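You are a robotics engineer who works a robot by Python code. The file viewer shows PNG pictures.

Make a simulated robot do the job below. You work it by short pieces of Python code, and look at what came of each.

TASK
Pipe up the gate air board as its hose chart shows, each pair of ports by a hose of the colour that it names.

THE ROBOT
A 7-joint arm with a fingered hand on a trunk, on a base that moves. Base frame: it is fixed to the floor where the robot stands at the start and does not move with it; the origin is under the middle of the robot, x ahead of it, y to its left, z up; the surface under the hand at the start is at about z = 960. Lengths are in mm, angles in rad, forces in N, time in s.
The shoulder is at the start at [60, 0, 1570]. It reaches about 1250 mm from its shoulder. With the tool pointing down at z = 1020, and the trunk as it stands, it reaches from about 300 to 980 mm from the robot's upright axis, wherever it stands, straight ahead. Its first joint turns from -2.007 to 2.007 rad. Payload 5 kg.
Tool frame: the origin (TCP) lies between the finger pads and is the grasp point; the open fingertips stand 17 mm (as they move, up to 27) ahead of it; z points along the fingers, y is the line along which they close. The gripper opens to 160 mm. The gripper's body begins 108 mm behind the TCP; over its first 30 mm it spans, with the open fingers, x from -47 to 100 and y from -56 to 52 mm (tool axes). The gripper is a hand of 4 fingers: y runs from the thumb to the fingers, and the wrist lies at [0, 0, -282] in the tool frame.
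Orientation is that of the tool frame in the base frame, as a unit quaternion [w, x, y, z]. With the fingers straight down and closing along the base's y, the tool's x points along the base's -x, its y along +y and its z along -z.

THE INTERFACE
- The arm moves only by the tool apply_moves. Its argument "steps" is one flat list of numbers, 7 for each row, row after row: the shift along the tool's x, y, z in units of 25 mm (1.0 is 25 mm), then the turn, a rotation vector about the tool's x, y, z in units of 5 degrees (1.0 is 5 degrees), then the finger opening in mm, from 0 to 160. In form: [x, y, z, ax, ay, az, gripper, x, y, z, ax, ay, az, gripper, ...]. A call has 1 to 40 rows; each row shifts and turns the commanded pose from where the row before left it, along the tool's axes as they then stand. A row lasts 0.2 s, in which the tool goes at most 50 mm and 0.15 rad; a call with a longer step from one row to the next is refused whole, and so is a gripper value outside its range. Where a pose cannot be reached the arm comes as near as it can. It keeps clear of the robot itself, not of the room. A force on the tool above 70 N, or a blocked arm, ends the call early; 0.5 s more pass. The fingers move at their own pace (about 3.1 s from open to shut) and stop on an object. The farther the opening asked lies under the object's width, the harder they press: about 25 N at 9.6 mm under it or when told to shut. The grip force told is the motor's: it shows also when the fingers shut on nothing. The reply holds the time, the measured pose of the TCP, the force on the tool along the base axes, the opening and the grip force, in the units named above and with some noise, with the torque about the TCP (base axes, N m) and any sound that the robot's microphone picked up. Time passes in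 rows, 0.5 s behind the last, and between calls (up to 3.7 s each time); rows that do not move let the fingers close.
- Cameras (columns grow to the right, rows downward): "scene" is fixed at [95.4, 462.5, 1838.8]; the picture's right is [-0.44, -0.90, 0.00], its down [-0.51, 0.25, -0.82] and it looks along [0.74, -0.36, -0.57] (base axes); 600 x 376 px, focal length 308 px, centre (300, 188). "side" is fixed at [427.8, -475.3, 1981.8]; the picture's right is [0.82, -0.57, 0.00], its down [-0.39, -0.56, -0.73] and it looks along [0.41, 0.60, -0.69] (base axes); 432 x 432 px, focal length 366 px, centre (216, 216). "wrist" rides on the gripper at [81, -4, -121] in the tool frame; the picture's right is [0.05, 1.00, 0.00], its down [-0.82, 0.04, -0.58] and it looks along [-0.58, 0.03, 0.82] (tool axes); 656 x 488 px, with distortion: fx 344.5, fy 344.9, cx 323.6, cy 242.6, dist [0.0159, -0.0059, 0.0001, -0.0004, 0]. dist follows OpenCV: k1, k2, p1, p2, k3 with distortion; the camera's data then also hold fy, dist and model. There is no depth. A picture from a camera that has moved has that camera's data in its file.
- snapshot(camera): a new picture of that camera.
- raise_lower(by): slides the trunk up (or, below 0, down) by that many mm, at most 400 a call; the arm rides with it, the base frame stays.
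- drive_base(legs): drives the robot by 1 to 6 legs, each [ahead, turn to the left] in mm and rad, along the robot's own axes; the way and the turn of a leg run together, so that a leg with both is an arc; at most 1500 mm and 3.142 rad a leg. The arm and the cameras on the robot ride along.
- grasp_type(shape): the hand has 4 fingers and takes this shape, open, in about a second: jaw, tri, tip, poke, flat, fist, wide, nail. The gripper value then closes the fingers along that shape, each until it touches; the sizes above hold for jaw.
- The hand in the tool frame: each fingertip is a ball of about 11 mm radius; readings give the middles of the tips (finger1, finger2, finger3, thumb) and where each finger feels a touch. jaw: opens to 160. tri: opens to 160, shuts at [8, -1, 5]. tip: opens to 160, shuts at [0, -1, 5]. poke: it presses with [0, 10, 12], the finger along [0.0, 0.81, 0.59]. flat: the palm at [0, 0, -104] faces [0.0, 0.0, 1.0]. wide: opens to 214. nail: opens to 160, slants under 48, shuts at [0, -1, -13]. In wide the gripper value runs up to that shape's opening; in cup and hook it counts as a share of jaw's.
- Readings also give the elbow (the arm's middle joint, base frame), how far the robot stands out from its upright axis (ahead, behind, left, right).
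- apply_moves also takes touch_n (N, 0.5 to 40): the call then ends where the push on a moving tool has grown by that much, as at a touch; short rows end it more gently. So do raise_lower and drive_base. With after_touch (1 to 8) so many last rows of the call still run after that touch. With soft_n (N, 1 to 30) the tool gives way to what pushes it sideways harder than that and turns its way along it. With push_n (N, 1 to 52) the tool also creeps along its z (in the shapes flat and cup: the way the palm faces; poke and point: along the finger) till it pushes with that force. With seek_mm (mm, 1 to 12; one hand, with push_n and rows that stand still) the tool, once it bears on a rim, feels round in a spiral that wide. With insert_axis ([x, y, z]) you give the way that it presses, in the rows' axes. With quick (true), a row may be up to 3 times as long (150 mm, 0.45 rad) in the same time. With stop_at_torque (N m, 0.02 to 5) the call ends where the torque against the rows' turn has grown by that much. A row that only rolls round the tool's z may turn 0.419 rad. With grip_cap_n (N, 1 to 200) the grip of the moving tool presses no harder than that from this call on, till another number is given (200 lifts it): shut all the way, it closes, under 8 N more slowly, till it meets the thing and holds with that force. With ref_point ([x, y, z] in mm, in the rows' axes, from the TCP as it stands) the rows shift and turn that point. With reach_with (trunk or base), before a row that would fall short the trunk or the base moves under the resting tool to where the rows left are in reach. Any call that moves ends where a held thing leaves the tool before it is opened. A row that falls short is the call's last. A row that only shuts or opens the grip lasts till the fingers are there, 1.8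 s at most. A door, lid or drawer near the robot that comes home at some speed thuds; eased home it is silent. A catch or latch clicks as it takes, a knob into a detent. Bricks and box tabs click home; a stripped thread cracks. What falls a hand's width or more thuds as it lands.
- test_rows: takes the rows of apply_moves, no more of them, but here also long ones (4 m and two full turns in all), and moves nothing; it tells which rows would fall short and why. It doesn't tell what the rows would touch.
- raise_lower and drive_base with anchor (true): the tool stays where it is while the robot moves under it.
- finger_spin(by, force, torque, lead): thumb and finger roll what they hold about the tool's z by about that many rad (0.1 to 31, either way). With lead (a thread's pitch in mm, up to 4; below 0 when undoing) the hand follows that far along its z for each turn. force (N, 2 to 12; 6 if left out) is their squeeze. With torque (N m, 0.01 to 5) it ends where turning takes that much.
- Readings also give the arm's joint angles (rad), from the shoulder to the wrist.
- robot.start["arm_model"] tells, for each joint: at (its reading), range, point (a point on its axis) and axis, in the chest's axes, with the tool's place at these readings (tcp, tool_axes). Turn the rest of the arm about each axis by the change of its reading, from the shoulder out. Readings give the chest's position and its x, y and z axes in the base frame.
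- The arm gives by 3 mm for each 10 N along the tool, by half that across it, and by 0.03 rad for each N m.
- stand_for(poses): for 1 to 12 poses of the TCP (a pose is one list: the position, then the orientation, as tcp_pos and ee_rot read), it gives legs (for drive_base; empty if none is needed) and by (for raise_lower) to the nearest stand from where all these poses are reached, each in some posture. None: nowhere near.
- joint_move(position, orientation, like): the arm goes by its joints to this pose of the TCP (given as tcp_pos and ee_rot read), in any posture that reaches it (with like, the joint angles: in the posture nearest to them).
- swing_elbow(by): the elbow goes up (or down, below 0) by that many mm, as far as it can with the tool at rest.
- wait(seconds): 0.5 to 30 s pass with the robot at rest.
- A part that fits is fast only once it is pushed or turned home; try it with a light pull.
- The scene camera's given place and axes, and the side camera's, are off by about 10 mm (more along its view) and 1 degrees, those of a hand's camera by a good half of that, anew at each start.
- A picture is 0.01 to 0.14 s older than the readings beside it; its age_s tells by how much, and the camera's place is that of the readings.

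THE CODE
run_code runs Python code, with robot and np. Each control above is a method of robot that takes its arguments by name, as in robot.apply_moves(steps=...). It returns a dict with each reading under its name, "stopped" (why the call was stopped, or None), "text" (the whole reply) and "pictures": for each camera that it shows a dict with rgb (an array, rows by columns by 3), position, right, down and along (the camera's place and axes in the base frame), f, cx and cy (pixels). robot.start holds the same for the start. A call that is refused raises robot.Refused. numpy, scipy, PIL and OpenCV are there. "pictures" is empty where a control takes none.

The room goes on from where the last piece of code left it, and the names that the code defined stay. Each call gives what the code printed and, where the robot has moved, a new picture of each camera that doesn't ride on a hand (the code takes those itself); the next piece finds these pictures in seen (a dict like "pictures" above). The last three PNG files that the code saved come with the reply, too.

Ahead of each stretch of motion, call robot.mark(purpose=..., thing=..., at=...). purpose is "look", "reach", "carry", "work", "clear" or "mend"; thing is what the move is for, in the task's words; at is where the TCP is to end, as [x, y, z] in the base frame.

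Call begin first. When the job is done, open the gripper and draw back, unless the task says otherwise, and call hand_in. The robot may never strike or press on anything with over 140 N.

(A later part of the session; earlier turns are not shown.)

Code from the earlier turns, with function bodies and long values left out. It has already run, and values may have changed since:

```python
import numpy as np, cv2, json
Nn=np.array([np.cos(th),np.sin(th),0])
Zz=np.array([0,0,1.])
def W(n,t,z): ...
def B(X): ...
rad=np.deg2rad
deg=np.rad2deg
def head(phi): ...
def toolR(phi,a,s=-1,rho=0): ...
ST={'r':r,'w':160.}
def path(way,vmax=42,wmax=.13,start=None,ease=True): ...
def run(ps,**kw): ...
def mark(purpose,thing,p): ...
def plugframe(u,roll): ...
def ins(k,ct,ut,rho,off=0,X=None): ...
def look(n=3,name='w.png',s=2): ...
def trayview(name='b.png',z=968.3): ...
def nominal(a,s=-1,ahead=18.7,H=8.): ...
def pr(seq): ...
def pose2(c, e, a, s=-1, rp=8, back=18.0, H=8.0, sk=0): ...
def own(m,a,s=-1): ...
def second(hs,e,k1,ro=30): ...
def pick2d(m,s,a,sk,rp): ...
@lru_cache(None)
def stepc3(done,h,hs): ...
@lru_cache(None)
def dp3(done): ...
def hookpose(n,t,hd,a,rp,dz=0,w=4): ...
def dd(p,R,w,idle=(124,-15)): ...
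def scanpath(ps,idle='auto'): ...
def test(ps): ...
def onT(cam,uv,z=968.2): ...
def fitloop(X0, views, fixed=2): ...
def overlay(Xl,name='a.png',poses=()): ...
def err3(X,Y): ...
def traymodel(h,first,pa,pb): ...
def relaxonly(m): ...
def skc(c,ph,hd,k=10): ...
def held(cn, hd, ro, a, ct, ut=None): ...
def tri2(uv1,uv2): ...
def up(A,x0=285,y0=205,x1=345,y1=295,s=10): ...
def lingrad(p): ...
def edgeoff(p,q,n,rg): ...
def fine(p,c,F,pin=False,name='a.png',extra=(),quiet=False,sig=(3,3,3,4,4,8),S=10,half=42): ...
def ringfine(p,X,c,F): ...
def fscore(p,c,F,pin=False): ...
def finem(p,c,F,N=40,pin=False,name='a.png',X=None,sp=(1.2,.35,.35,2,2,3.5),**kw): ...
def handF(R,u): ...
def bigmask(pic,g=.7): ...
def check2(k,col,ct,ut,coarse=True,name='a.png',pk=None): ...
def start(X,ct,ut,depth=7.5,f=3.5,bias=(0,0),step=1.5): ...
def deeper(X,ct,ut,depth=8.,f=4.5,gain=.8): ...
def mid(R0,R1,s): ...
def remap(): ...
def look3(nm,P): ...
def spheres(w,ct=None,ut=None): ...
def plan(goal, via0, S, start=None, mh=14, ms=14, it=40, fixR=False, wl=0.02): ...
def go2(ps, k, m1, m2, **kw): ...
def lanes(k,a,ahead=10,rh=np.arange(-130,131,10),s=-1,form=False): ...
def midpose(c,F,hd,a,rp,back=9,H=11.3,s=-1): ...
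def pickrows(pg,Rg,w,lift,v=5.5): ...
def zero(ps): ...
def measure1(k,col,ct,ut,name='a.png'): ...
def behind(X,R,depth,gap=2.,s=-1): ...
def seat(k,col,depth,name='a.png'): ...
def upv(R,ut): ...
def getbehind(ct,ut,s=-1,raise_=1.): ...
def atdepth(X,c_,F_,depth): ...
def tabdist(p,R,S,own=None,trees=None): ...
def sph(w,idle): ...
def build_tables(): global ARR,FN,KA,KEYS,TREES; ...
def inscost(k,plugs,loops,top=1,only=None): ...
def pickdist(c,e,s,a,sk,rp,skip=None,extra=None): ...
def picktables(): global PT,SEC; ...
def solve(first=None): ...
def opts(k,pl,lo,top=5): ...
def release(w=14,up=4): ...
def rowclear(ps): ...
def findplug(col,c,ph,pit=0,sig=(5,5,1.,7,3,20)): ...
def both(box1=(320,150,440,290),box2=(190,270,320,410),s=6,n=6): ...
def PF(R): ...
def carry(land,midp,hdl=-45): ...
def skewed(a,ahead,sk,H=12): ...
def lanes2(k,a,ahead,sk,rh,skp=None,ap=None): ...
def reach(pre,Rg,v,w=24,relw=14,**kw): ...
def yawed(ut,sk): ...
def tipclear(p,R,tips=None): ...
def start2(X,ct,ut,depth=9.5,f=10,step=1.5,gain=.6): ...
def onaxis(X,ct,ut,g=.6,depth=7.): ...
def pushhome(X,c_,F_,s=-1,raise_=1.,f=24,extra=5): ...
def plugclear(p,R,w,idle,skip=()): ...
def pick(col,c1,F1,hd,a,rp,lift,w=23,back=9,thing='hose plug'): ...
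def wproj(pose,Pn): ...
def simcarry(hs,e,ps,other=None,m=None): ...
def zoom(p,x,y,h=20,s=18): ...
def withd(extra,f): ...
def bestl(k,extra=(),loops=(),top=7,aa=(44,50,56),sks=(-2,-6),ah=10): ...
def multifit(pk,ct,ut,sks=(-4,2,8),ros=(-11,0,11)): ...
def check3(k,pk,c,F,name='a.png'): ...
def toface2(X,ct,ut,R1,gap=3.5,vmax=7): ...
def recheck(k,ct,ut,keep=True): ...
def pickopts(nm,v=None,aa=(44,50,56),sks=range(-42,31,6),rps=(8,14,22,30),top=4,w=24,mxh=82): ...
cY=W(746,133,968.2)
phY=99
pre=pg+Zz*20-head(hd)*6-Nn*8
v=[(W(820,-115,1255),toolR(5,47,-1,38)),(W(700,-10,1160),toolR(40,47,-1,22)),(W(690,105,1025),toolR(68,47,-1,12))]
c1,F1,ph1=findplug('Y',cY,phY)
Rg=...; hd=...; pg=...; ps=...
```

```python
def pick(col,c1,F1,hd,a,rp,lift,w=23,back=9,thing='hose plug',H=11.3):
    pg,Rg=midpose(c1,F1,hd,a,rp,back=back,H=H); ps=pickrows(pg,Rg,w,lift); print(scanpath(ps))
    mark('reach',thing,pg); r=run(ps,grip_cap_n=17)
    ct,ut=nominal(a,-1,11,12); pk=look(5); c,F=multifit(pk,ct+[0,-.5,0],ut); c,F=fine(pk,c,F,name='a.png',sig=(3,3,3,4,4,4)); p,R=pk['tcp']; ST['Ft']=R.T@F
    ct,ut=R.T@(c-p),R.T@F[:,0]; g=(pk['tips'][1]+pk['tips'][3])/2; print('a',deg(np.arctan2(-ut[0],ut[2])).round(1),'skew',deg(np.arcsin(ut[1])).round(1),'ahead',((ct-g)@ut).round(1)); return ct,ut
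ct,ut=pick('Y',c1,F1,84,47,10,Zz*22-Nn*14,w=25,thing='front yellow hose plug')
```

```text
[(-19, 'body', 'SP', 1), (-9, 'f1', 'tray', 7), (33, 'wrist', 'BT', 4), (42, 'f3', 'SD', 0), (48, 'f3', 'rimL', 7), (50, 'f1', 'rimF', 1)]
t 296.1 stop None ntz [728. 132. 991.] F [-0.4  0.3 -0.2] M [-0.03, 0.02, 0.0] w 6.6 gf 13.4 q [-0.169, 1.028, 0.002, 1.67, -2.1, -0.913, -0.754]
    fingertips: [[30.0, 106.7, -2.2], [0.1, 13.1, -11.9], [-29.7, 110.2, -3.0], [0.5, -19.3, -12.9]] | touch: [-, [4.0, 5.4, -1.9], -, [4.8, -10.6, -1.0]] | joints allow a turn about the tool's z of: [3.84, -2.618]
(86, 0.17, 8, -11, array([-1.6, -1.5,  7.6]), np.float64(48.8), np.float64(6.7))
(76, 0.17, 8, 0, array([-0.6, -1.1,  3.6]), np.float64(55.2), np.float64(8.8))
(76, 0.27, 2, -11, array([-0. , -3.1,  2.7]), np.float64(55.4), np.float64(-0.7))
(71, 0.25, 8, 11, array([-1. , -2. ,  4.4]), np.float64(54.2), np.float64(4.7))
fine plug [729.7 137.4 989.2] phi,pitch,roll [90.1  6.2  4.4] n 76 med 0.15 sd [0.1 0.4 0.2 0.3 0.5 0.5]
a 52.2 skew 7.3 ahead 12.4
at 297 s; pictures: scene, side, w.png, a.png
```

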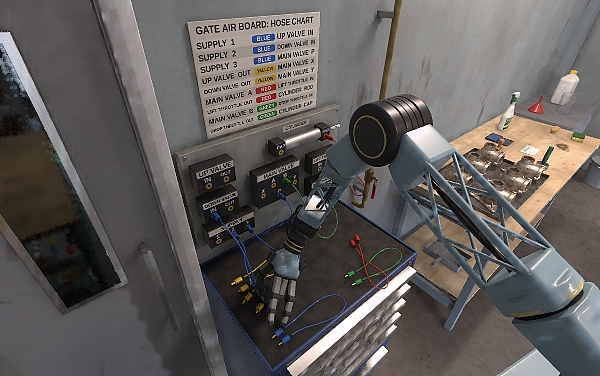

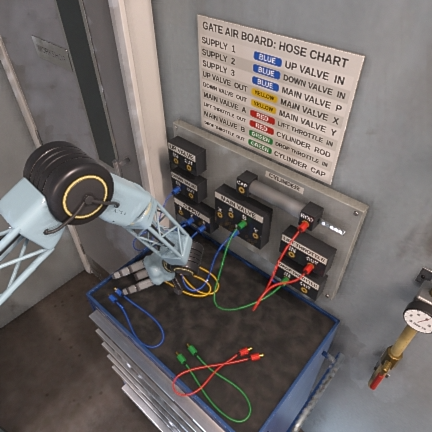

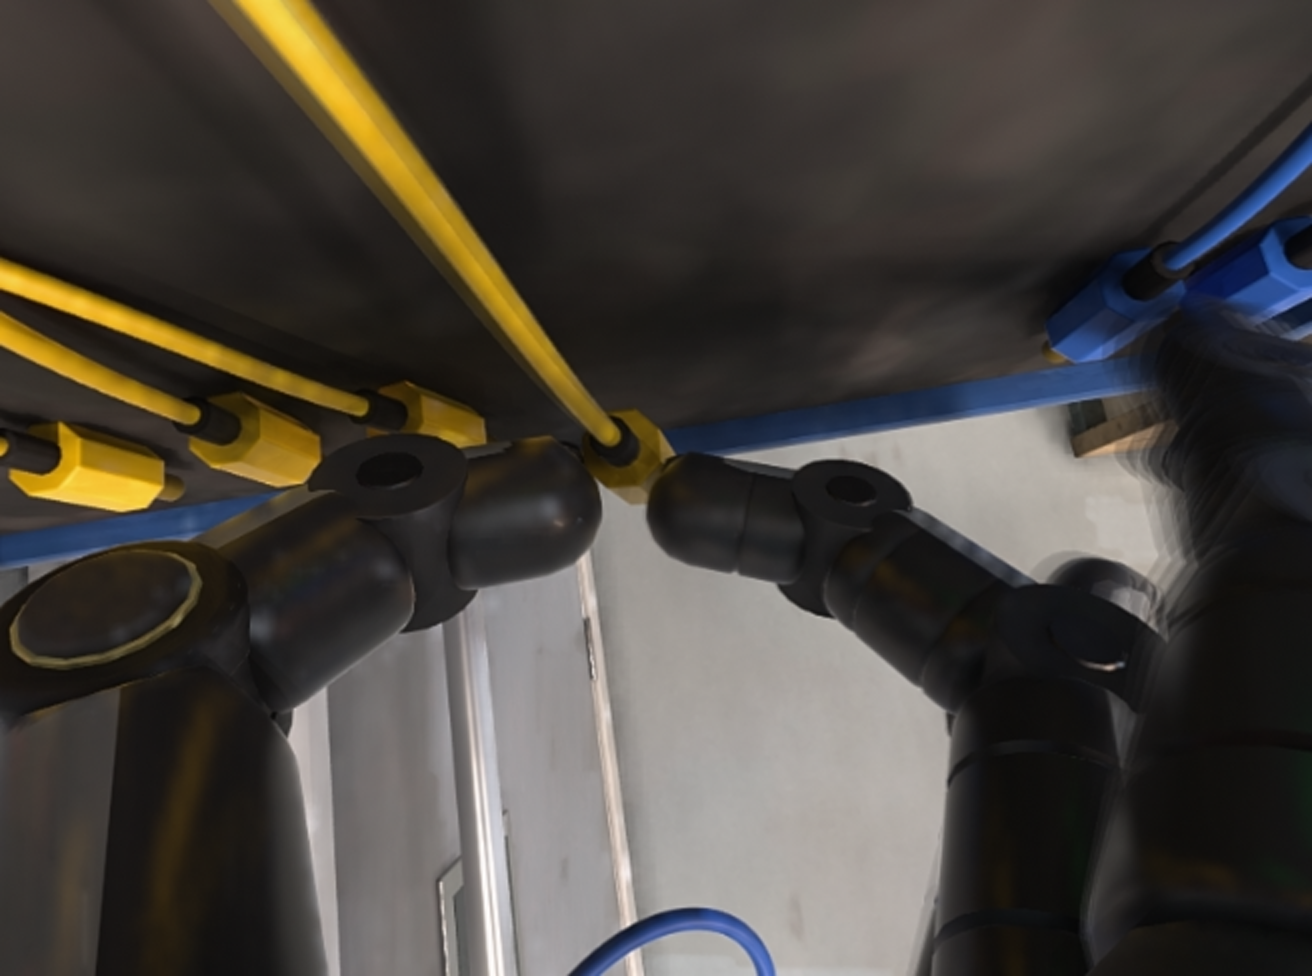

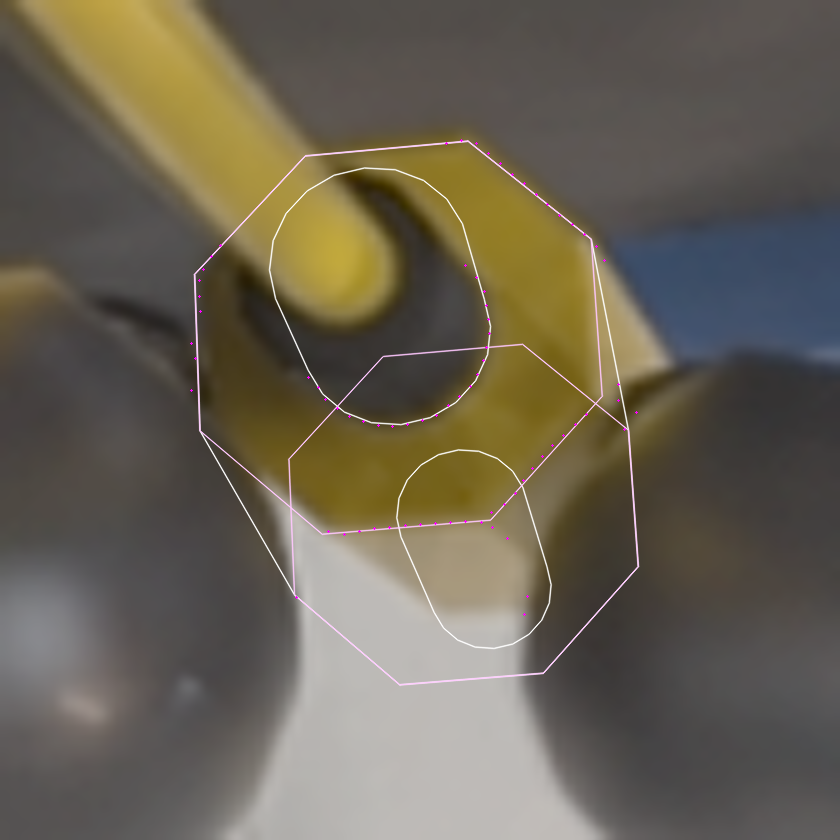

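```python
pk=look(6); ct0,ut0=nominal(46,-1,14,12); c,F=multifit(pk,ct0+[0,.5,0],ut0,sks=(8,12,16),ros=(-8,0,8))
def adopt(pk,c,F):
    c,F=fine(pk,c,F,name='a.png',sig=(3,3,3,4,4,4)); p,R=pk['tcp']; ST['Ft']=R.T@F
    ct,ut=R.T@(c-p),R.T@F[:,0]; g=(pk['tips'][1]+pk['tips'][3])/2; up=np.array([0,0,-1.])+ut*ut[2]; up/=np.linalg.norm(up)
    print('a',deg(np.arctan2(-ut[0],ut[2])).round(1),'skew',deg(np.arcsin(ut[1])).round(1),'ahead',((ct-g)@ut).round(1),'below',(-(ct-g)@up).round(1)); return ct,ut
ct,ut=adopt(pk,c,F)
```

```text
(29, 0.24, 12, 8, array([-1.5, -0.6,  7.8]), np.float64(45.7), np.float64(11.0))
(25, 0.25, 8, 8, array([-0.9, -0.3,  6.6]), np.float64(43.8), np.float64(8.9))
(33, 0.39, 12, 0, array([-2.4, -0.3,  7.2]), np.float64(47.5), np.float64(9.4))
(31, 0.39, 12, -8, array([-2.6, -0.6,  7.3]), np.float64(48.0), np.float64(8.2))
fine plug [729.1 135.2 987.2] phi,pitch,roll [91.8 -6.6 29. ] n 28 med 0.1 sd [0.2 0.7 0.2 0.4 0.6 1. ]
a 39.2 skew 6.7 ahead 13.2 below 12.4
at 297 s; pictures: w.png, a.png
```

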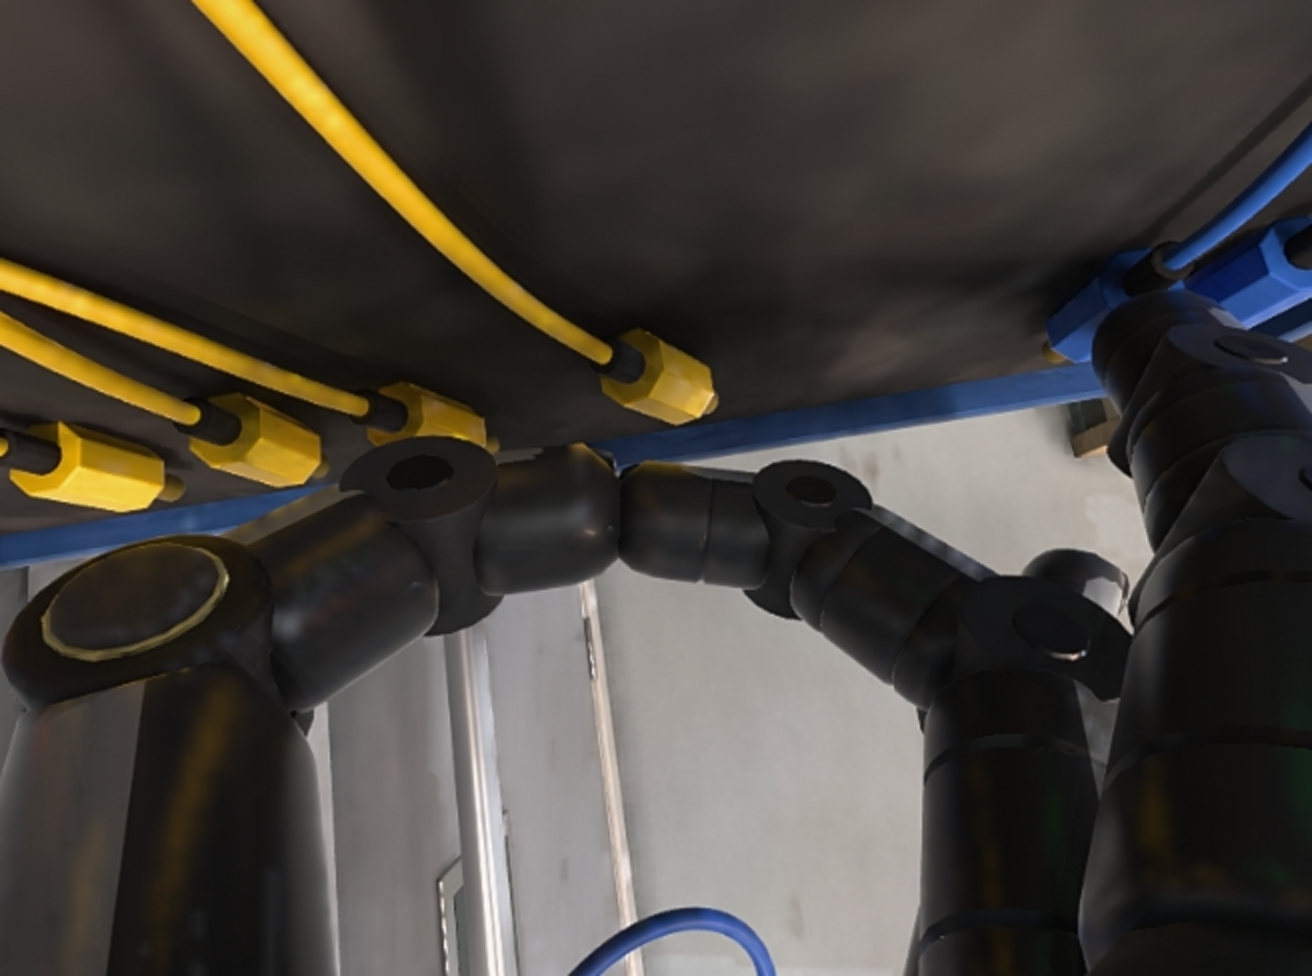

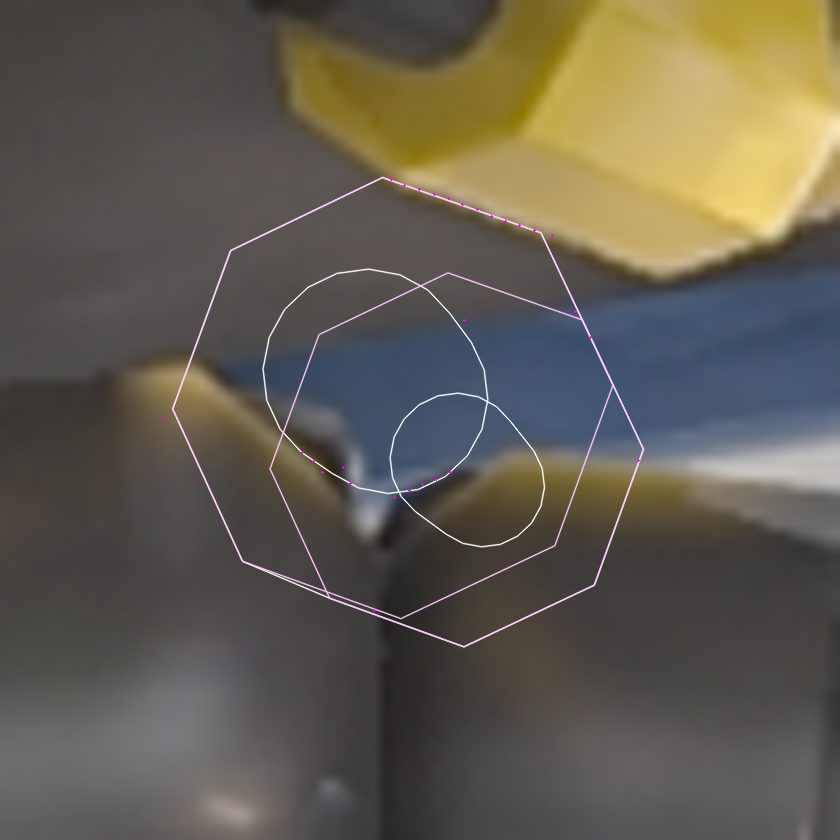

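```python
ST['r']['fingertips']=[[30,95,5],[0,9,-12],[-30,95,5],[0,-13,-13]]
c1,F1,ph1=findplug('Y',W(720,135,967.5),103); print(B(c1),ph1)
def Hof(a,rp): return 12.5*np.sin(rad(a))+.6-(.4 if rp>=9 else 0)
for hd in (86,92,98):
    pg,Rg=midpose(c1,F1,hd,48,9,back=8,H=Hof(48,9)); print(hd,dd(pg,Rg,25),plugclear(pg,Rg,25,(124,-15),['Y2b']),plugclear(pg,Rg,10,None,['Y2b']))
```

```text
plug [720.2 141.4 969.6] phi,pitch,roll [117.8   1.3   1.4] score 0.69 n 175 med 0.36 sd [0.1 0.4 0.1 0.2 0.2 0.3]
fine plug [720.6 145.2 968.1] phi,pitch,roll [117.2   0.3  -0.3] n 188 med 0.14 sd [0.1 0.3 0.1 0.1 0.1 0.2]
[720.58116797 145.24301603 968.13296804] 117.18748508190434
86 ([(8, 'f1', 'tray'), (27, 'f1', 'rimF')], [(6, 'body', 'SP'), (35, 'body', 'SD')]) [(-2, 'f1', 'B1b'), (-1, 'th', 'Y2a')] [(-10, 'f1', 'B1a'), (5, 'th', 'Y2a')]
92 ([(8, 'f1', 'tray'), (30, 'f1', 'rimF')], [(6, 'body', 'SP'), (32, 'body', 'SD')]) [(-4, 'th', 'Y2a'), (10, 'f1', 'B1b')] [(-3, 'f1', 'B1a'), (1, 'th', 'Y2a')]
98 ([(8, 'f1', 'tray'), (35, 'f1', 'rimF')], [(-5, 'cam', 'SP'), (28, 'body', 'SD')]) [(-7, 'th', 'Y2a'), (12, 'th', 'Y1b')] [(-2, 'th', 'Y2a'), (7, 'f1', 'B1a')]
at 297 s; pictures: w.png, a.png
```

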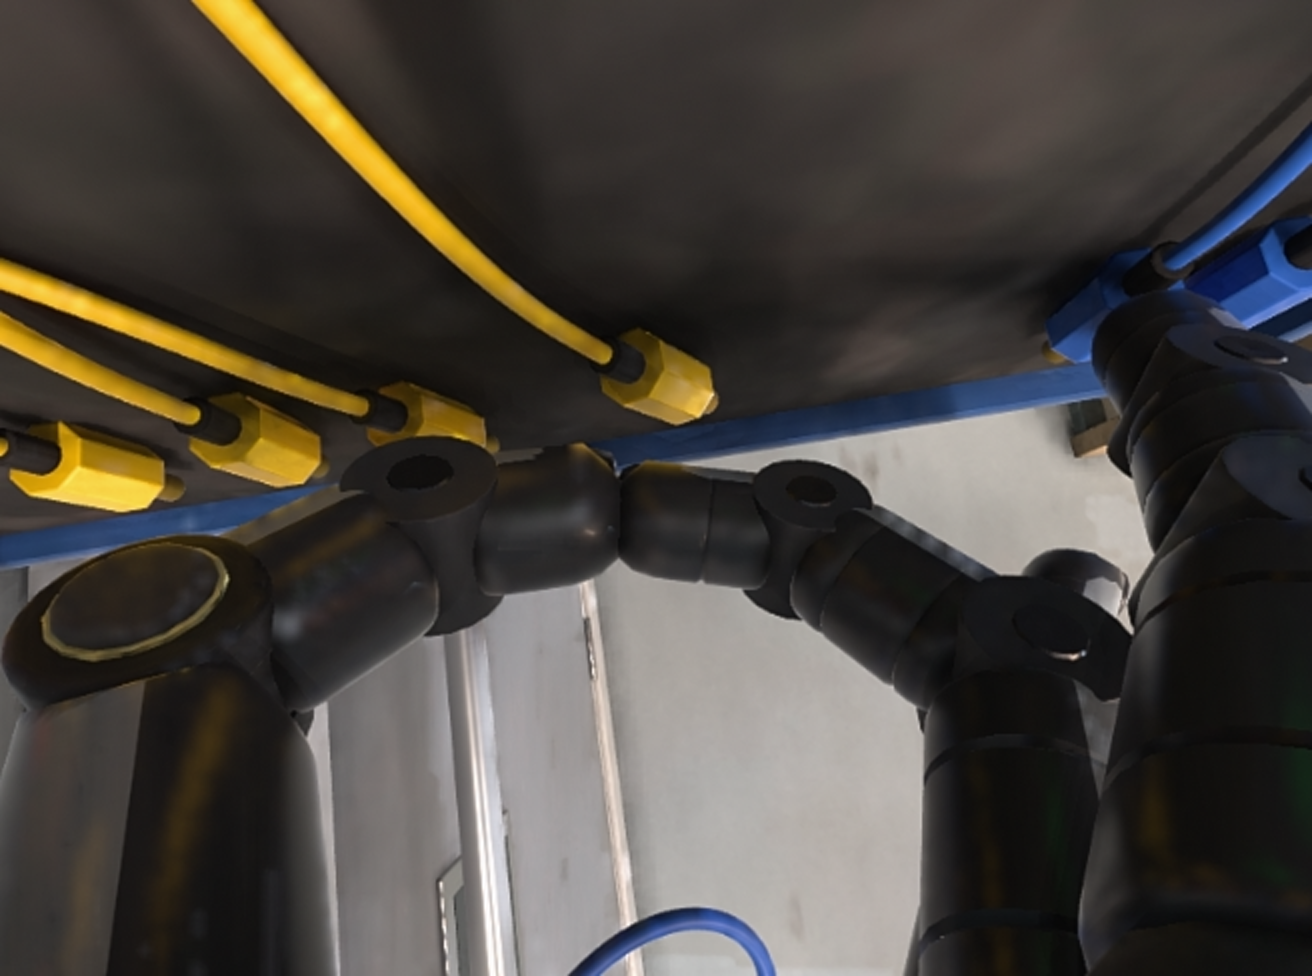

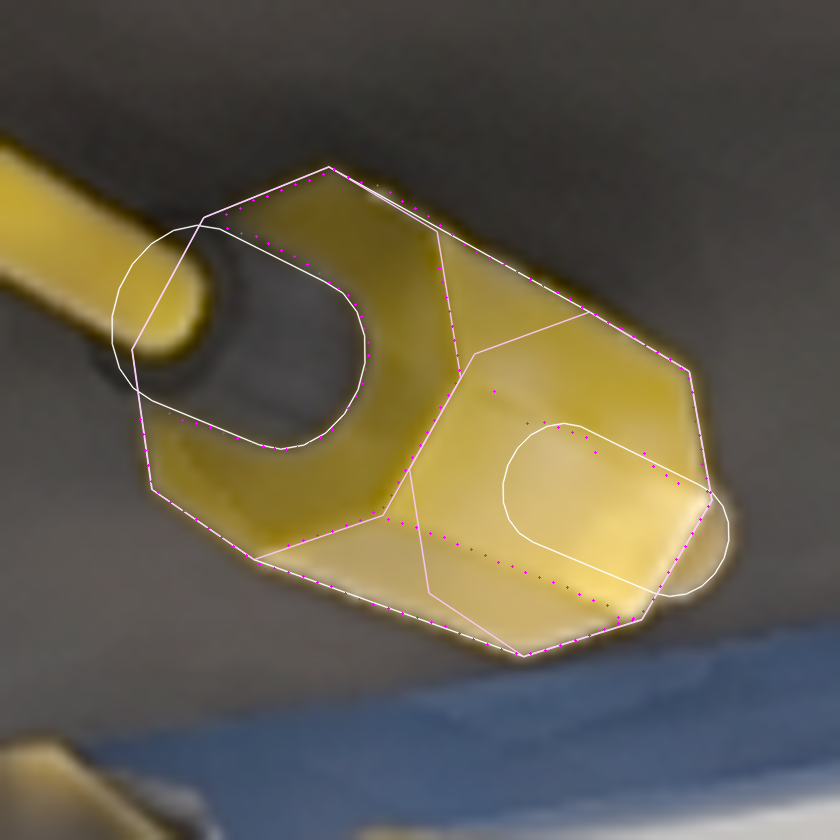

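```python
for a in (48,52,56):
  for hd in (98,104,110):
    for rp in (5,8):
      pg,Rg=midpose(c1,F1,hd,a,rp,back=8,H=Hof(a,rp)); print(a,hd,rp,dd(pg,Rg,22),plugclear(pg,Rg,22,(124,-15),['Y2b']),plugclear(pg,Rg,10,None,['Y2b'])[:1])
for a in (52,56):
  for sk in (1,-3,-6): lanes2('X',a,10,sk,[28,31,34,37,40])
pg,Rg=midpose(c1,F1,104,54,6,back=8,H=Hof(54,6)); ps=path([(pg+Zz*18,Rg,22)],wmax=.1)+[(pg,Rg,22)]; test(ps)
```

```text
48 98 5 ([(0, 'f1', 'tray'), (35, 'f1', 'rimF')], [(-2, 'cam', 'SP'), (27, 'body', 'SD')]) [(-2, 'th', 'Y2a'), (17, 'th', 'Y1b')] [(1, 'th', 'Y2a')]
48 98 8 ([(6, 'f1', 'tray'), (35, 'f1', 'rimF')], [(-4, 'cam', 'SP'), (28, 'body', 'SD')]) [(-4, 'th', 'Y2a'), (14, 'th', 'Y1b')] [(-1, 'th', 'Y2a')]
48 104 5 ([(0, 'f1', 'tray'), (40, 'f1', 'rimF')], [(-2, 'cam', 'SP'), (23, 'body', 'SD')]) [(-3, 'th', 'Y2a'), (15, 'th', 'Y1b')] [(0, 'th', 'Y2a')]
48 104 8 ([(6, 'f1', 'tray'), (41, 'f1', 'rimF')], [(-2, 'cam', 'SP'), (24, 'body', 'SD')]) [(-5, 'th', 'Y2a'), (11, 'th', 'Y1b')] [(-2, 'th', 'Y2a')]
48 110 5 ([(0, 'f1', 'tray'), (47, 'f1', 'rimF')], [(-4, 'wrist', 'SP'), (19, 'body', 'SD')]) [(-4, 'th', 'Y2a'), (14, 'th', 'Y1b')] [(0, 'th', 'Y2a')]
48 110 8 ([(6, 'f1', 'tray'), (49, 'f1', 'rimF')], [(-7, 'wrist', 'SP'), (20, 'body', 'SD')]) [(-6, 'th', 'Y2a'), (10, 'th', 'Y1b')] [(-3, 'th', 'Y2a')]
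52 98 5 ([(2, 'f1', 'tray'), (35, 'f1', 'rimF')], [(-1, 'cam', 'SP'), (19, 'body', 'SD')]) [(-2, 'th', 'Y2a'), (18, 'th', 'Y1b')] [(2, 'th', 'Y2a')]
52 98 8 ([(8, 'f1', 'tray'), (36, 'f1', 'rimF')], [(-1, 'cam', 'SP'), (20, 'body', 'SD')]) [(-4, 'th', 'Y2a'), (15, 'th', 'Y1b')] [(0, 'th', 'Y2a')]
52 104 5 ([(2, 'f1', 'tray'), (41, 'f1', 'rimF')], [(-5, 'cam', 'SP'), (14, 'body', 'SD')]) [(-2, 'th', 'Y2a'), (16, 'th', 'Y1b')] [(2, 'th', 'Y2a')]
52 104 8 ([(8, 'f1', 'tray'), (43, 'f1', 'rimF')], [(-3, 'cam', 'SP'), (16, 'body', 'SD')]) [(-5, 'th', 'Y2a'), (12, 'th', 'Y1b')] [(-1, 'th', 'Y2a')]
52 110 5 ([(2, 'f1', 'tray'), (48, 'f1', 'rimF')], [(-2, 'cam', 'SP'), (11, 'body', 'SD')]) [(-3, 'th', 'Y2a'), (16, 'th', 'Y1b')] [(1, 'th', 'Y2a')]
52 110 8 ([(8, 'f1', 'tray'), (50, 'f1', 'rimF')], [(-1, 'cam', 'SP'), (12, 'body', 'SD')]) [(-5, 'th', 'Y2a'), (12, 'th', 'Y1b')] [(-2, 'th', 'Y2a')]
56 98 5 ([(4, 'f1', 'tray'), (36, 'f1', 'rimF')], [(-5, 'cam', 'SP'), (10, 'body', 'SD')]) [(-1, 'th', 'Y2a'), (19, 'th', 'Y1b')] [(3, 'f3', 'B1a')]
56 98 8 ([(11, 'f1', 'tray'), (37, 'f1', 'rimF')], [(-5, 'cam', 'SP'), (11, 'body', 'SD')]) [(-3, 'th', 'Y2a'), (16, 'th', 'Y1b')] [(1, 'th', 'Y2a')]
56 104 5 ([(4, 'f1', 'tray'), (42, 'f1', 'rimF')], [(-1, 'cam', 'SP'), (6, 'body', 'SD')]) [(-2, 'th', 'Y2a'), (18, 'th', 'Y1b')] [(2, 'th', 'Y2a')]
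56 104 8 ([(11, 'f1', 'tray'), (44, 'f1', 'rimF')], [(-3, 'cam', 'SP'), (8, 'body', 'SD')]) [(-4, 'th', 'Y2a'), (14, 'th', 'Y1b')] [(0, 'th', 'Y2a')]
56 110 5 ([(4, 'f1', 'tray'), (49, 'f1', 'rimF')], [(-2, 'cam', 'SP'), (2, 'body', 'SD')]) [(-2, 'th', 'Y2a'), (18, 'th', 'Y1b')] [(2, 'th', 'Y2a')]
56 110 8 ([(11, 'f1', 'tray'), (51, 'f1', 'rimF')], [(-4, 'cam', 'SP'), (4, 'body', 'SD')]) [(-4, 'th', 'Y2a'), (14, 'th', 'Y1b')] [(0, 'th', 'Y2a')]
X a 52 ah 10 sk 1 None 28:1/4/10(f3-DOWN)[3 th-BT] 31:4/-2/8(f3-UP)[3 th-BT] 34:6/-2/6(f3-UP)[3 th-BT] 37:4/4/6(f3-UP)[3 th-BT] 40:2/2/9(th-plugP)[2 th-BT]
X a 52 ah 10 sk -3 None 28:-1/5/11(f3-DOWN)[1 th-BT] 31:0/7/10(f3-DOWN)[1 th-BT] 34:3/6/8(f3-DOWN)[1 th-BT] 37:4/4/7(th-plugP)[1 th-BT] 40:2/2/6(th-plugP)[0 th-BT]
X a 52 ah 10 sk -6 None 28:-3/1/11(f3-DOWN)[0 th-BT] 31:0/3/9(f3-DOWN)[-1 th-BT] 34:3/5/7(f3-DOWN)[-1 th-BT] 37:4/4/6(th-plugP)[-1 th-BT] 40:2/2/4(th-plugP)[-2 th-BT]
X a 56 ah 10 sk 1 None 28:0/6/8(f3-DOWN)[2 th-BT] 31:3/0/7(f3-UP)[2 th-BT] 34:6/-3/4(f3-UP)[1 th-BT] 37:4/2/4(f3-UP)[1 th-BT] 40:2/2/7(th-plugP)[0 th-BT]
X a 56 ah 10 sk -3 None 28:-1/3/11(f3-DOWN)[0 th-BT] 31:-1/5/9(f3-DOWN)[0 th-BT] 34:2/5/8(f3-DOWN)[-1 th-BT] 37:4/4/6(th-plugP)[-1 th-BT] 40:1/1/5(th-plugP)[-2 th-BT]
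X a 56 ah 10 sk -6 None 28:-4/-1/8(f3-DOWN)[-1 th-BT] 31:-1/0/9(f3-DOWN)[-2 th-BT] 34:2/3/7(f3-DOWN)[-2 th-BT] 37:4/4/5(th-plugP)[-2 th-BT] 40:2/2/3(th-plugP)[-3 th-BT]
7 rows [(-16, 'cam', 'SP', 3), (5, 'f1', 'tray', 6), (6, 'body', 'SD', 5), (42, 'f1', 'rimF', 6)] 
  every row is in reach
fingertips at the last pose, as now bent (base frame): [[586.0, 243.0, 959.0], [666.0, 301.0, 981.0], [563.0, 284.0, 996.0], [682.0, 309.0, 979.0]]
at 297 s; pictures: scene, side
```

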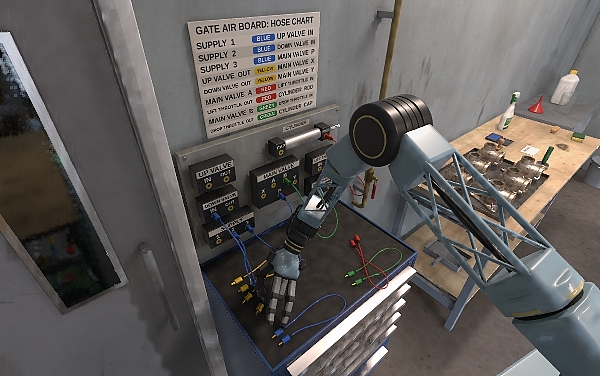

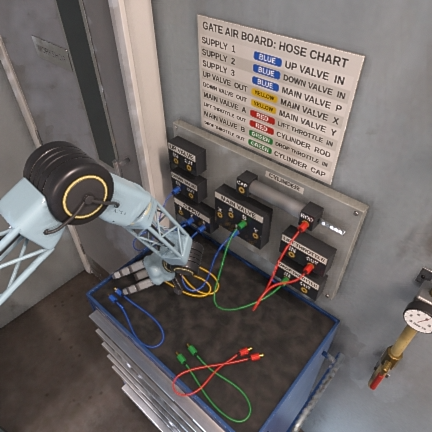

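```python
pg,Rg=midpose(c1,F1,104,53,7,back=8,H=Hof(53,7)); pg=pg+Rg[:,1]*.8
ps=[(a_,b_,22) for a_,b_,c_ in path([(pg+Zz*17-head(104)*2,Rg,22)],vmax=12,wmax=.085)]
mark('mend','front yellow hose plug',pg); r=run(ps,grip_cap_n=17)
c1,F1,ph1=findplug('Y',c1,ph1); print(B(c1),ph1)
```

```text
t 298.9 stop None ntz [719.6 141.8 985.8] F [ 0.2 -0.1  0. ] M [-0.01, -0.01, 0.02] w 20.9 gf 0.1 q [-0.281, 1.056, -0.065, 1.552, -2.342, -1.011, -0.808]
    fingertips: [[29.7, 124.9, -15.9], [0.1, 21.2, -12.5], [-29.6, 123.4, -12.8], [0.4, -23.7, -14.0]] | joints allow a turn about the tool's z of: [4.014, -2.443]
plug [722.5 141.4 968.3] phi,pitch,roll [117.6   0.7  -0.1] score 0.72 n 176 med 0.28 sd [0.2 0.3 0.1 0.1 0.2 0.3]
fine plug [721.6 144.6 966.9] phi,pitch,roll [117.2   0.3  -0.5] n 185 med 0.13 sd [0.1 0.2 0.1 0.1 0.1 0.2]
[721.60399646 144.56443744 966.89766549] 117.16820839654252
at 299 s; pictures: scene, side, w.png, a.png
```

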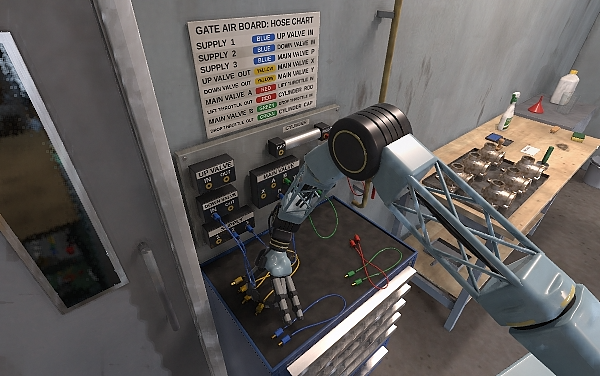

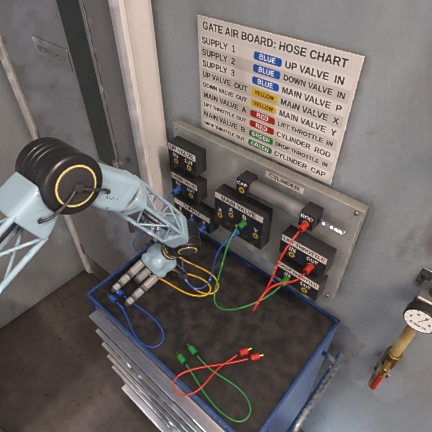

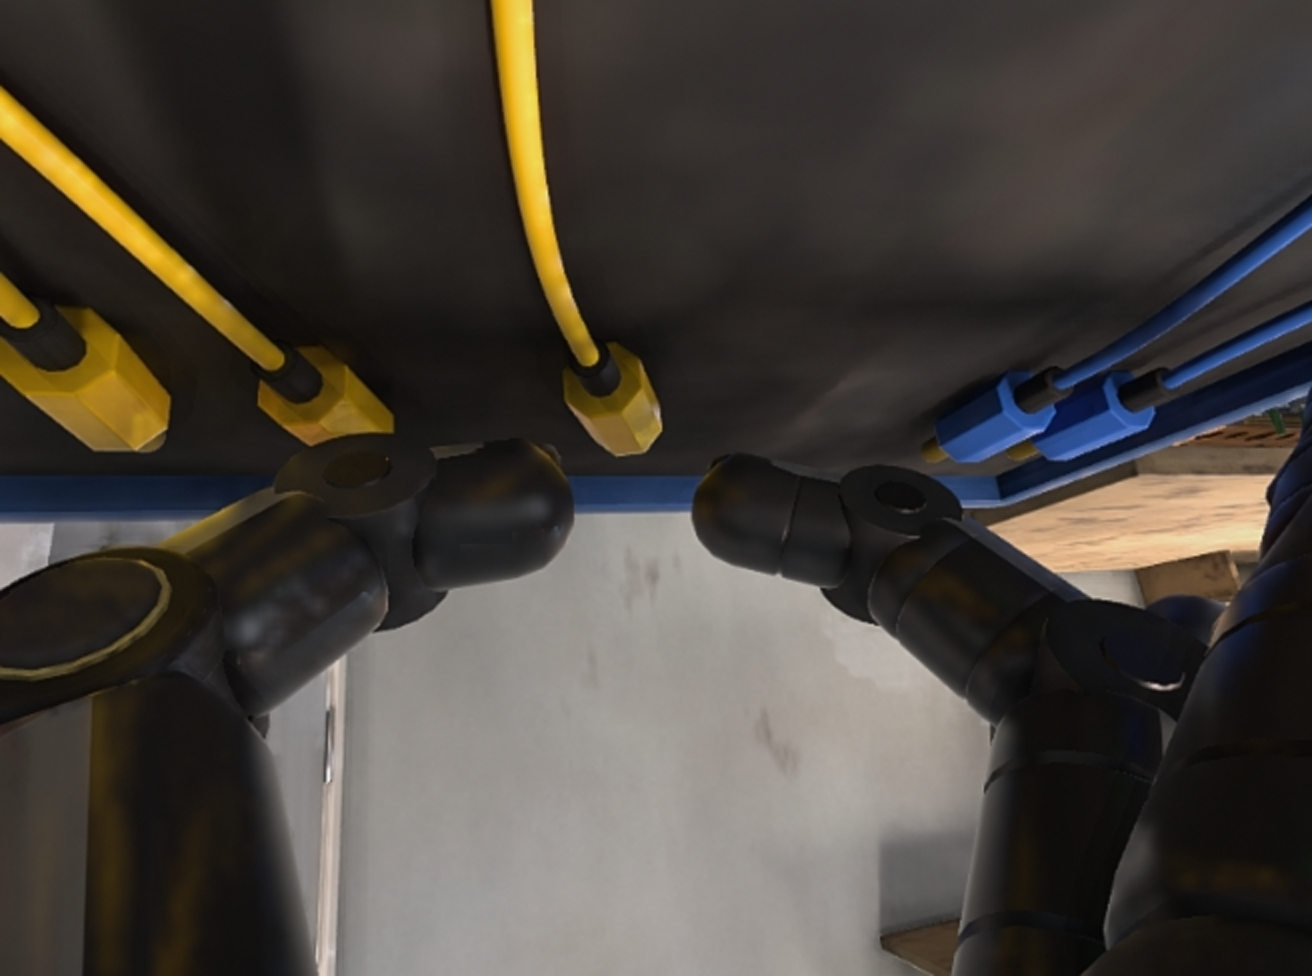

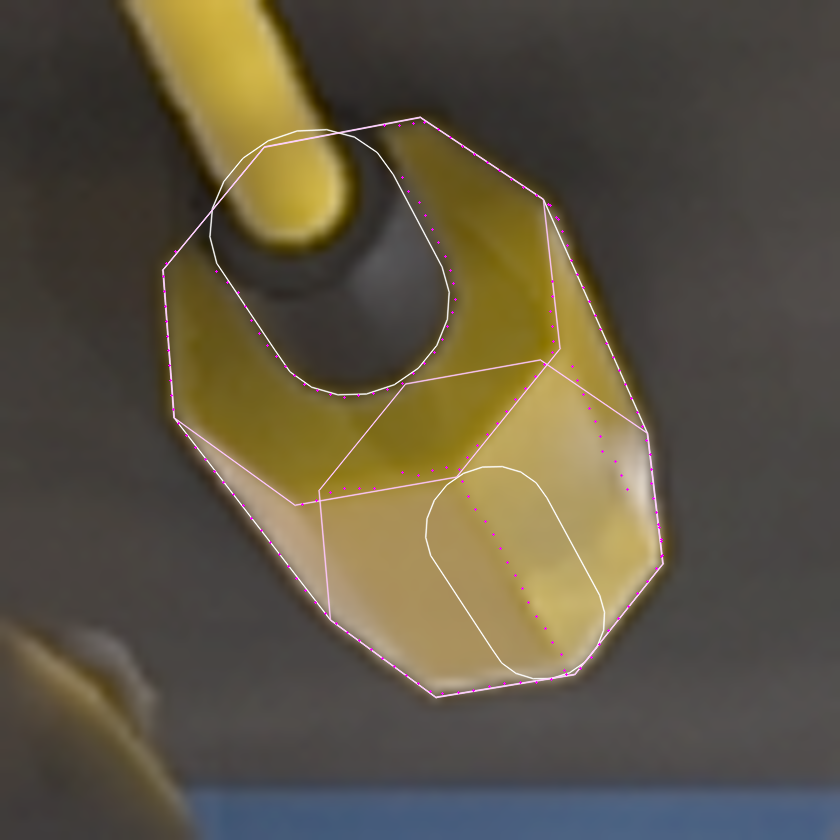

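```python
def pick(col,c1,F1,hd,a,rp,lift,w=23,back=8,thing='hose plug',H=None,purpose='reach'):
    pg,Rg=midpose(c1,F1,hd,a,rp,back=back,H=H or Hof(a,rp)); ps=pickrows(pg,Rg,w,lift); print(scanpath(ps))
    mark(purpose,thing,pg); r=run(ps,grip_cap_n=17); look(4,None)
    ct,ut=nominal(a,-1,10,12); pk=look(5); c,F=multifit(pk,ct+[0,-.5,0],ut); return adopt(pk,c,F)
ct,ut=pick('Y',c1,F1,106,53,7,Zz*20-Nn*6,w=22,thing='front yellow hose plug',purpose='mend')
```

```text
[(-15, 'f1', 'tray', 6), (-7, 'cam', 'SP', 9), (6, 'body', 'SD', 9), (45, 'f1', 'rimF', 4), (62, 'th', 'rimL', 6)]
t 302.2 stop None ntz [713.4 143.5 988.5] F [-0.7 -0.  -0.4] M [0.0, 0.02, 0.02] w 6.0 gf 16.8 q [-0.291, 1.049, -0.068, 1.557, -2.354, -1.016, -0.824]
    fingertips: [[29.8, 97.0, 3.3], [0.3, 12.4, -11.9], [-30.1, 97.1, 2.8], [0.3, -18.1, -13.5]] | touch: [-, [1.8, 5.7, -1.8], -, [3.6, -10.2, -1.9]] | joints allow a turn about the tool's z of: [4.014, -2.443]
(104, 0.14, -4, -11, array([ 0.3, -1.7,  2. ]), np.float64(52.6), np.float64(0.6))
(104, 0.14, 2, -11, array([ 0.3, -1.7,  2. ]), np.float64(52.6), np.float64(0.6))
(103, 0.14, -4, 0, array([ 0.3, -1.7,  2. ]), np.float64(52.6), np.float64(0.6))
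(103, 0.14, 2, 0, array([ 0.3, -1.7,  2.1]), np.float64(52.6), np.float64(0.7))
fine plug [715.4 144.3 985.1] phi,pitch,roll [106.7  -0.5   6.7] n 102 med 0.14 sd [0.2 0.3 0.1 0.3 0.1 0.4]
a 52.6 skew 0.6 ahead 8.9 below 11.7
at 302 s; pictures: scene, side, w.png, a.png
```

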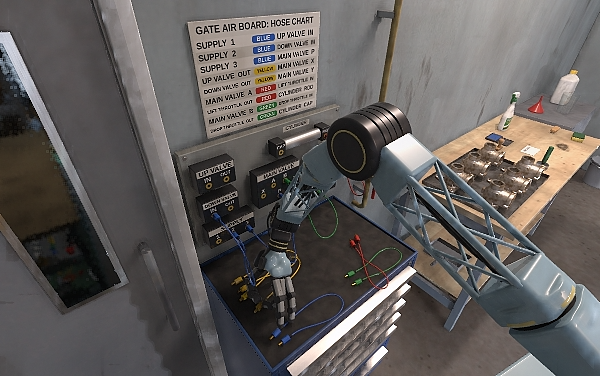

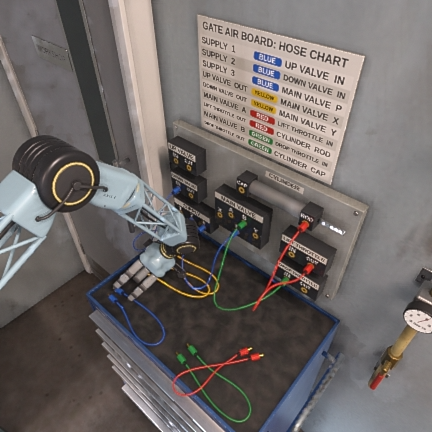

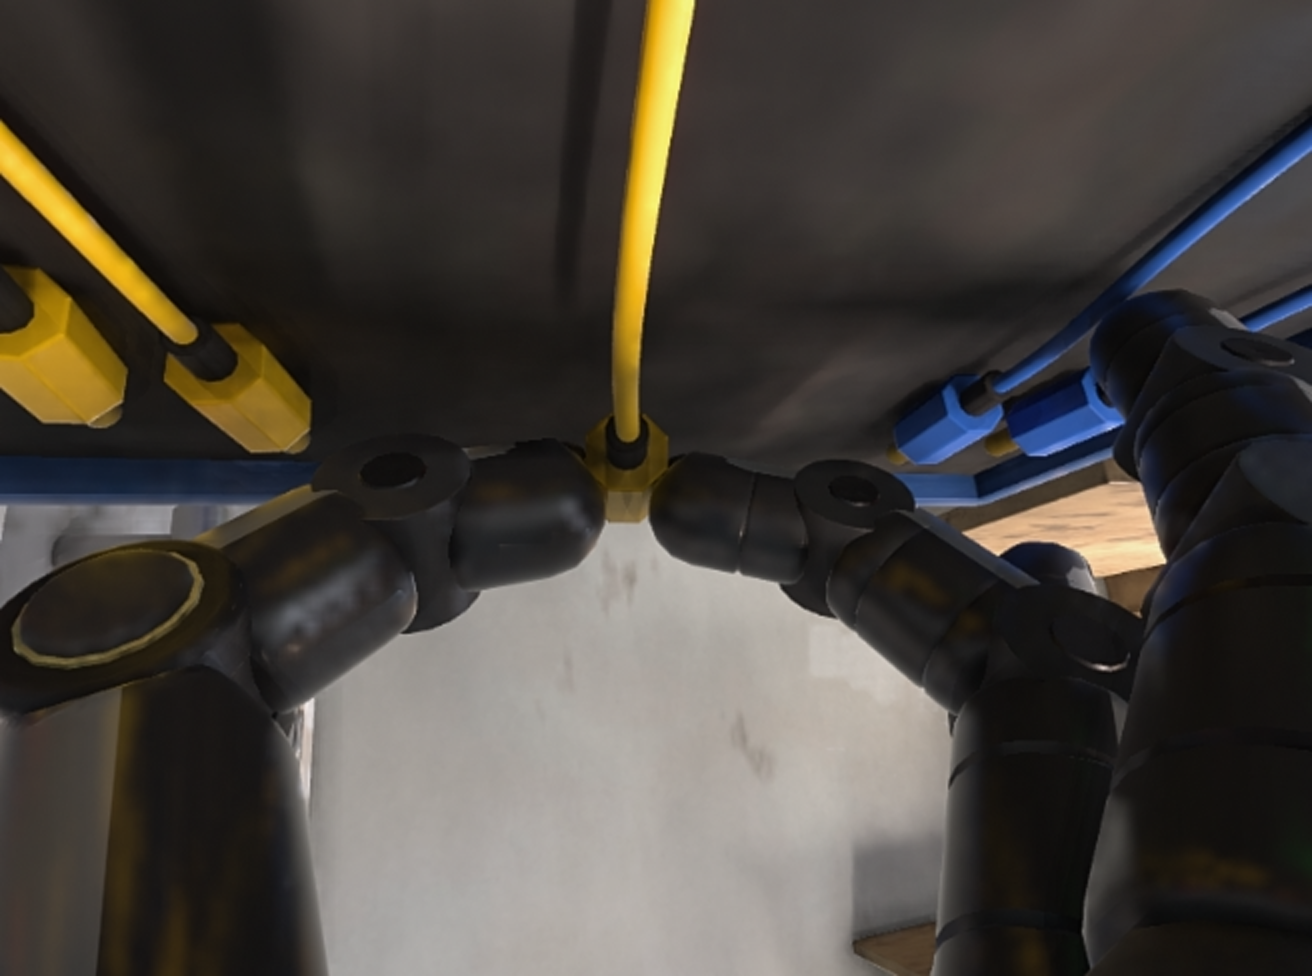

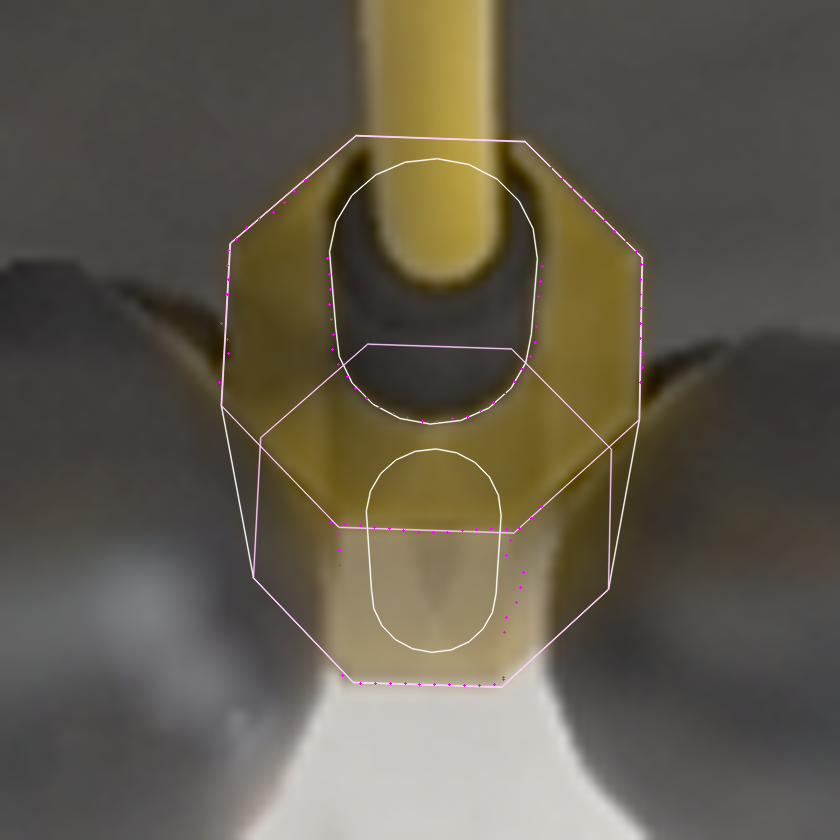

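```python
goal=ins('X',ct,yawed(ut,-1),36.5,40)
way=[held((672,122,1020),88,8,53,ct),held((660,60,1110),55,16,53,ct),held((700,-5,1180),22,28,53,ct),held((800,-24,1205),3,35,53,ct),goal]
ps=zero(path([(a_,b_,0) for a_,b_ in way],vmax=36,wmax=.125)); ok=test(ps); rowclear(ps)
print([B(x[0]+x[1]@ct).round().astype(int).tolist() for x in ps])
for off in (20,10,4.5): print(dd(*ins('X',ct,yawed(ut,-1),36.5,off+2),10,None))
```

```text
19 rows [(-14, 'cam', 'SP', 0), (5, 'th', 'BT', 18), (11, 'f1', 'tray', 0), (14, 'body', 'SD', 0), (21, 'f3', 'DOWN', 18), (27, 'th', 'plugP', 18)] 
  every row is in reach
fingertips at the last pose, as now bent (base frame): [[811.0, 266.0, 1245.0], [847.0, 187.0, 1222.0], [863.0, 257.0, 1275.0], [852.0, 161.0, 1205.0]]
[-14, 17, 39, 46, 43, 44, 58, 75, 85, 92, 102, 106, 103, 90, 71, 51, 27, 9, 3]
[[708, 140, 991], [694, 133, 1003], [679, 124, 1017], [671, 113, 1034], [668, 100, 1052], [665, 87, 1071], [663, 74, 1089], [662, 61, 1107], [667, 48, 1122], [675, 35, 1136], [683, 22, 1151], [691, 9, 1164], [704, -2, 1177], [731, -11, 1187], [764, -17, 1196], [798, -22, 1203], [833, -25, 1204], [861, -25, 1204], [875, -25, 1204]]
([(12, 'f3', 'DOWN'), (13, 'th', 'plugP')], [(3, 'th', 'BT'), (11, 'th', 'SP')])
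([(6, 'th', 'plugP'), (7, 'f3', 'DOWN')], [(2, 'th', 'BT'), (9, 'th', 'SP')])
([(4, 'th', 'plugP'), (7, 'f3', 'DOWN')], [(2, 'th', 'BT'), (8, 'th', 'SP')])
at 302 s; pictures: scene, side
```

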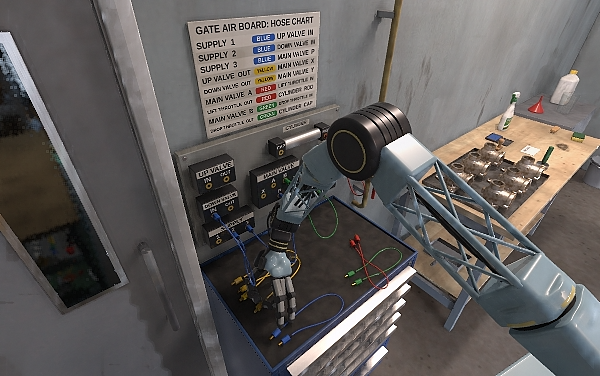

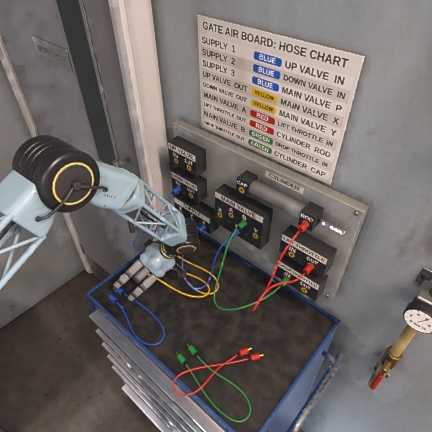

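```python
mark('carry','yellow hose plug to MAIN VALVE X',goal[0]); r=run(ps,grip_cap_n=17)
pk=look(6); c,F=multifit(pk,ct,ut,sks=(-3,2),ros=(-6,6)); X,ct,ut=check3('X',pk,c,F); trayview()
```

```text
t 306.6 stop None ntz [ 873.1  -23.8 1205.2] F [ 0.8  0.1 -0.1] M [0.0, 0.0, -0.01] w 6.1 gf 17.1 q [-0.101, 0.693, -0.106, 1.806, -1.532, -0.693, 0.201]
    fingertips: [[30.0, 93.8, 3.8], [0.3, 12.4, -11.9], [-29.9, 93.7, 3.5], [0.3, -17.4, -13.0]] | touch: [-, [1.9, 6.3, -2.2], -, [2.8, -10.0, -2.4]] | joints allow a turn about the tool's z of: [2.793, -3.142]
(90, 0.14, -3, -6, array([-0.5, -1.8,  2.9]), np.float64(54.3), np.float64(0.9))
(91, 0.15, 2, 6, array([-0.5, -1.8,  2.8]), np.float64(54.3), np.float64(0.9))
(90, 0.15, -3, 6, array([-0.4, -1.8,  2.8]), np.float64(54.2), np.float64(0.8))
(90, 0.15, 2, -6, array([-0.4, -1.8,  2.8]), np.float64(54.2), np.float64(0.9))
port X [ 926.8  -25.3 1204.7] shift [-0.1  0.1  0.6] ['DO', 'S1', 'A']
ring shift [ 0.2  -0.09] n 21 med 0.05
fine plug [ 875.7  -25.8 1203.5] phi,pitch,roll [ 0.7  2.  -9.2] n 90 med 0.15 sd [0.3 0.2 0.1 0.3 0.2 0.4]
in hand: a 54.3 skew 0.9 ahead 9.5 below 11.9
pin tip - port (n,t,z) [-24.7  -0.3  -0.2] yaw,pitch 0.7 2.0
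at 307 s; pictures: scene, side, w.png, a.png, b.png
```

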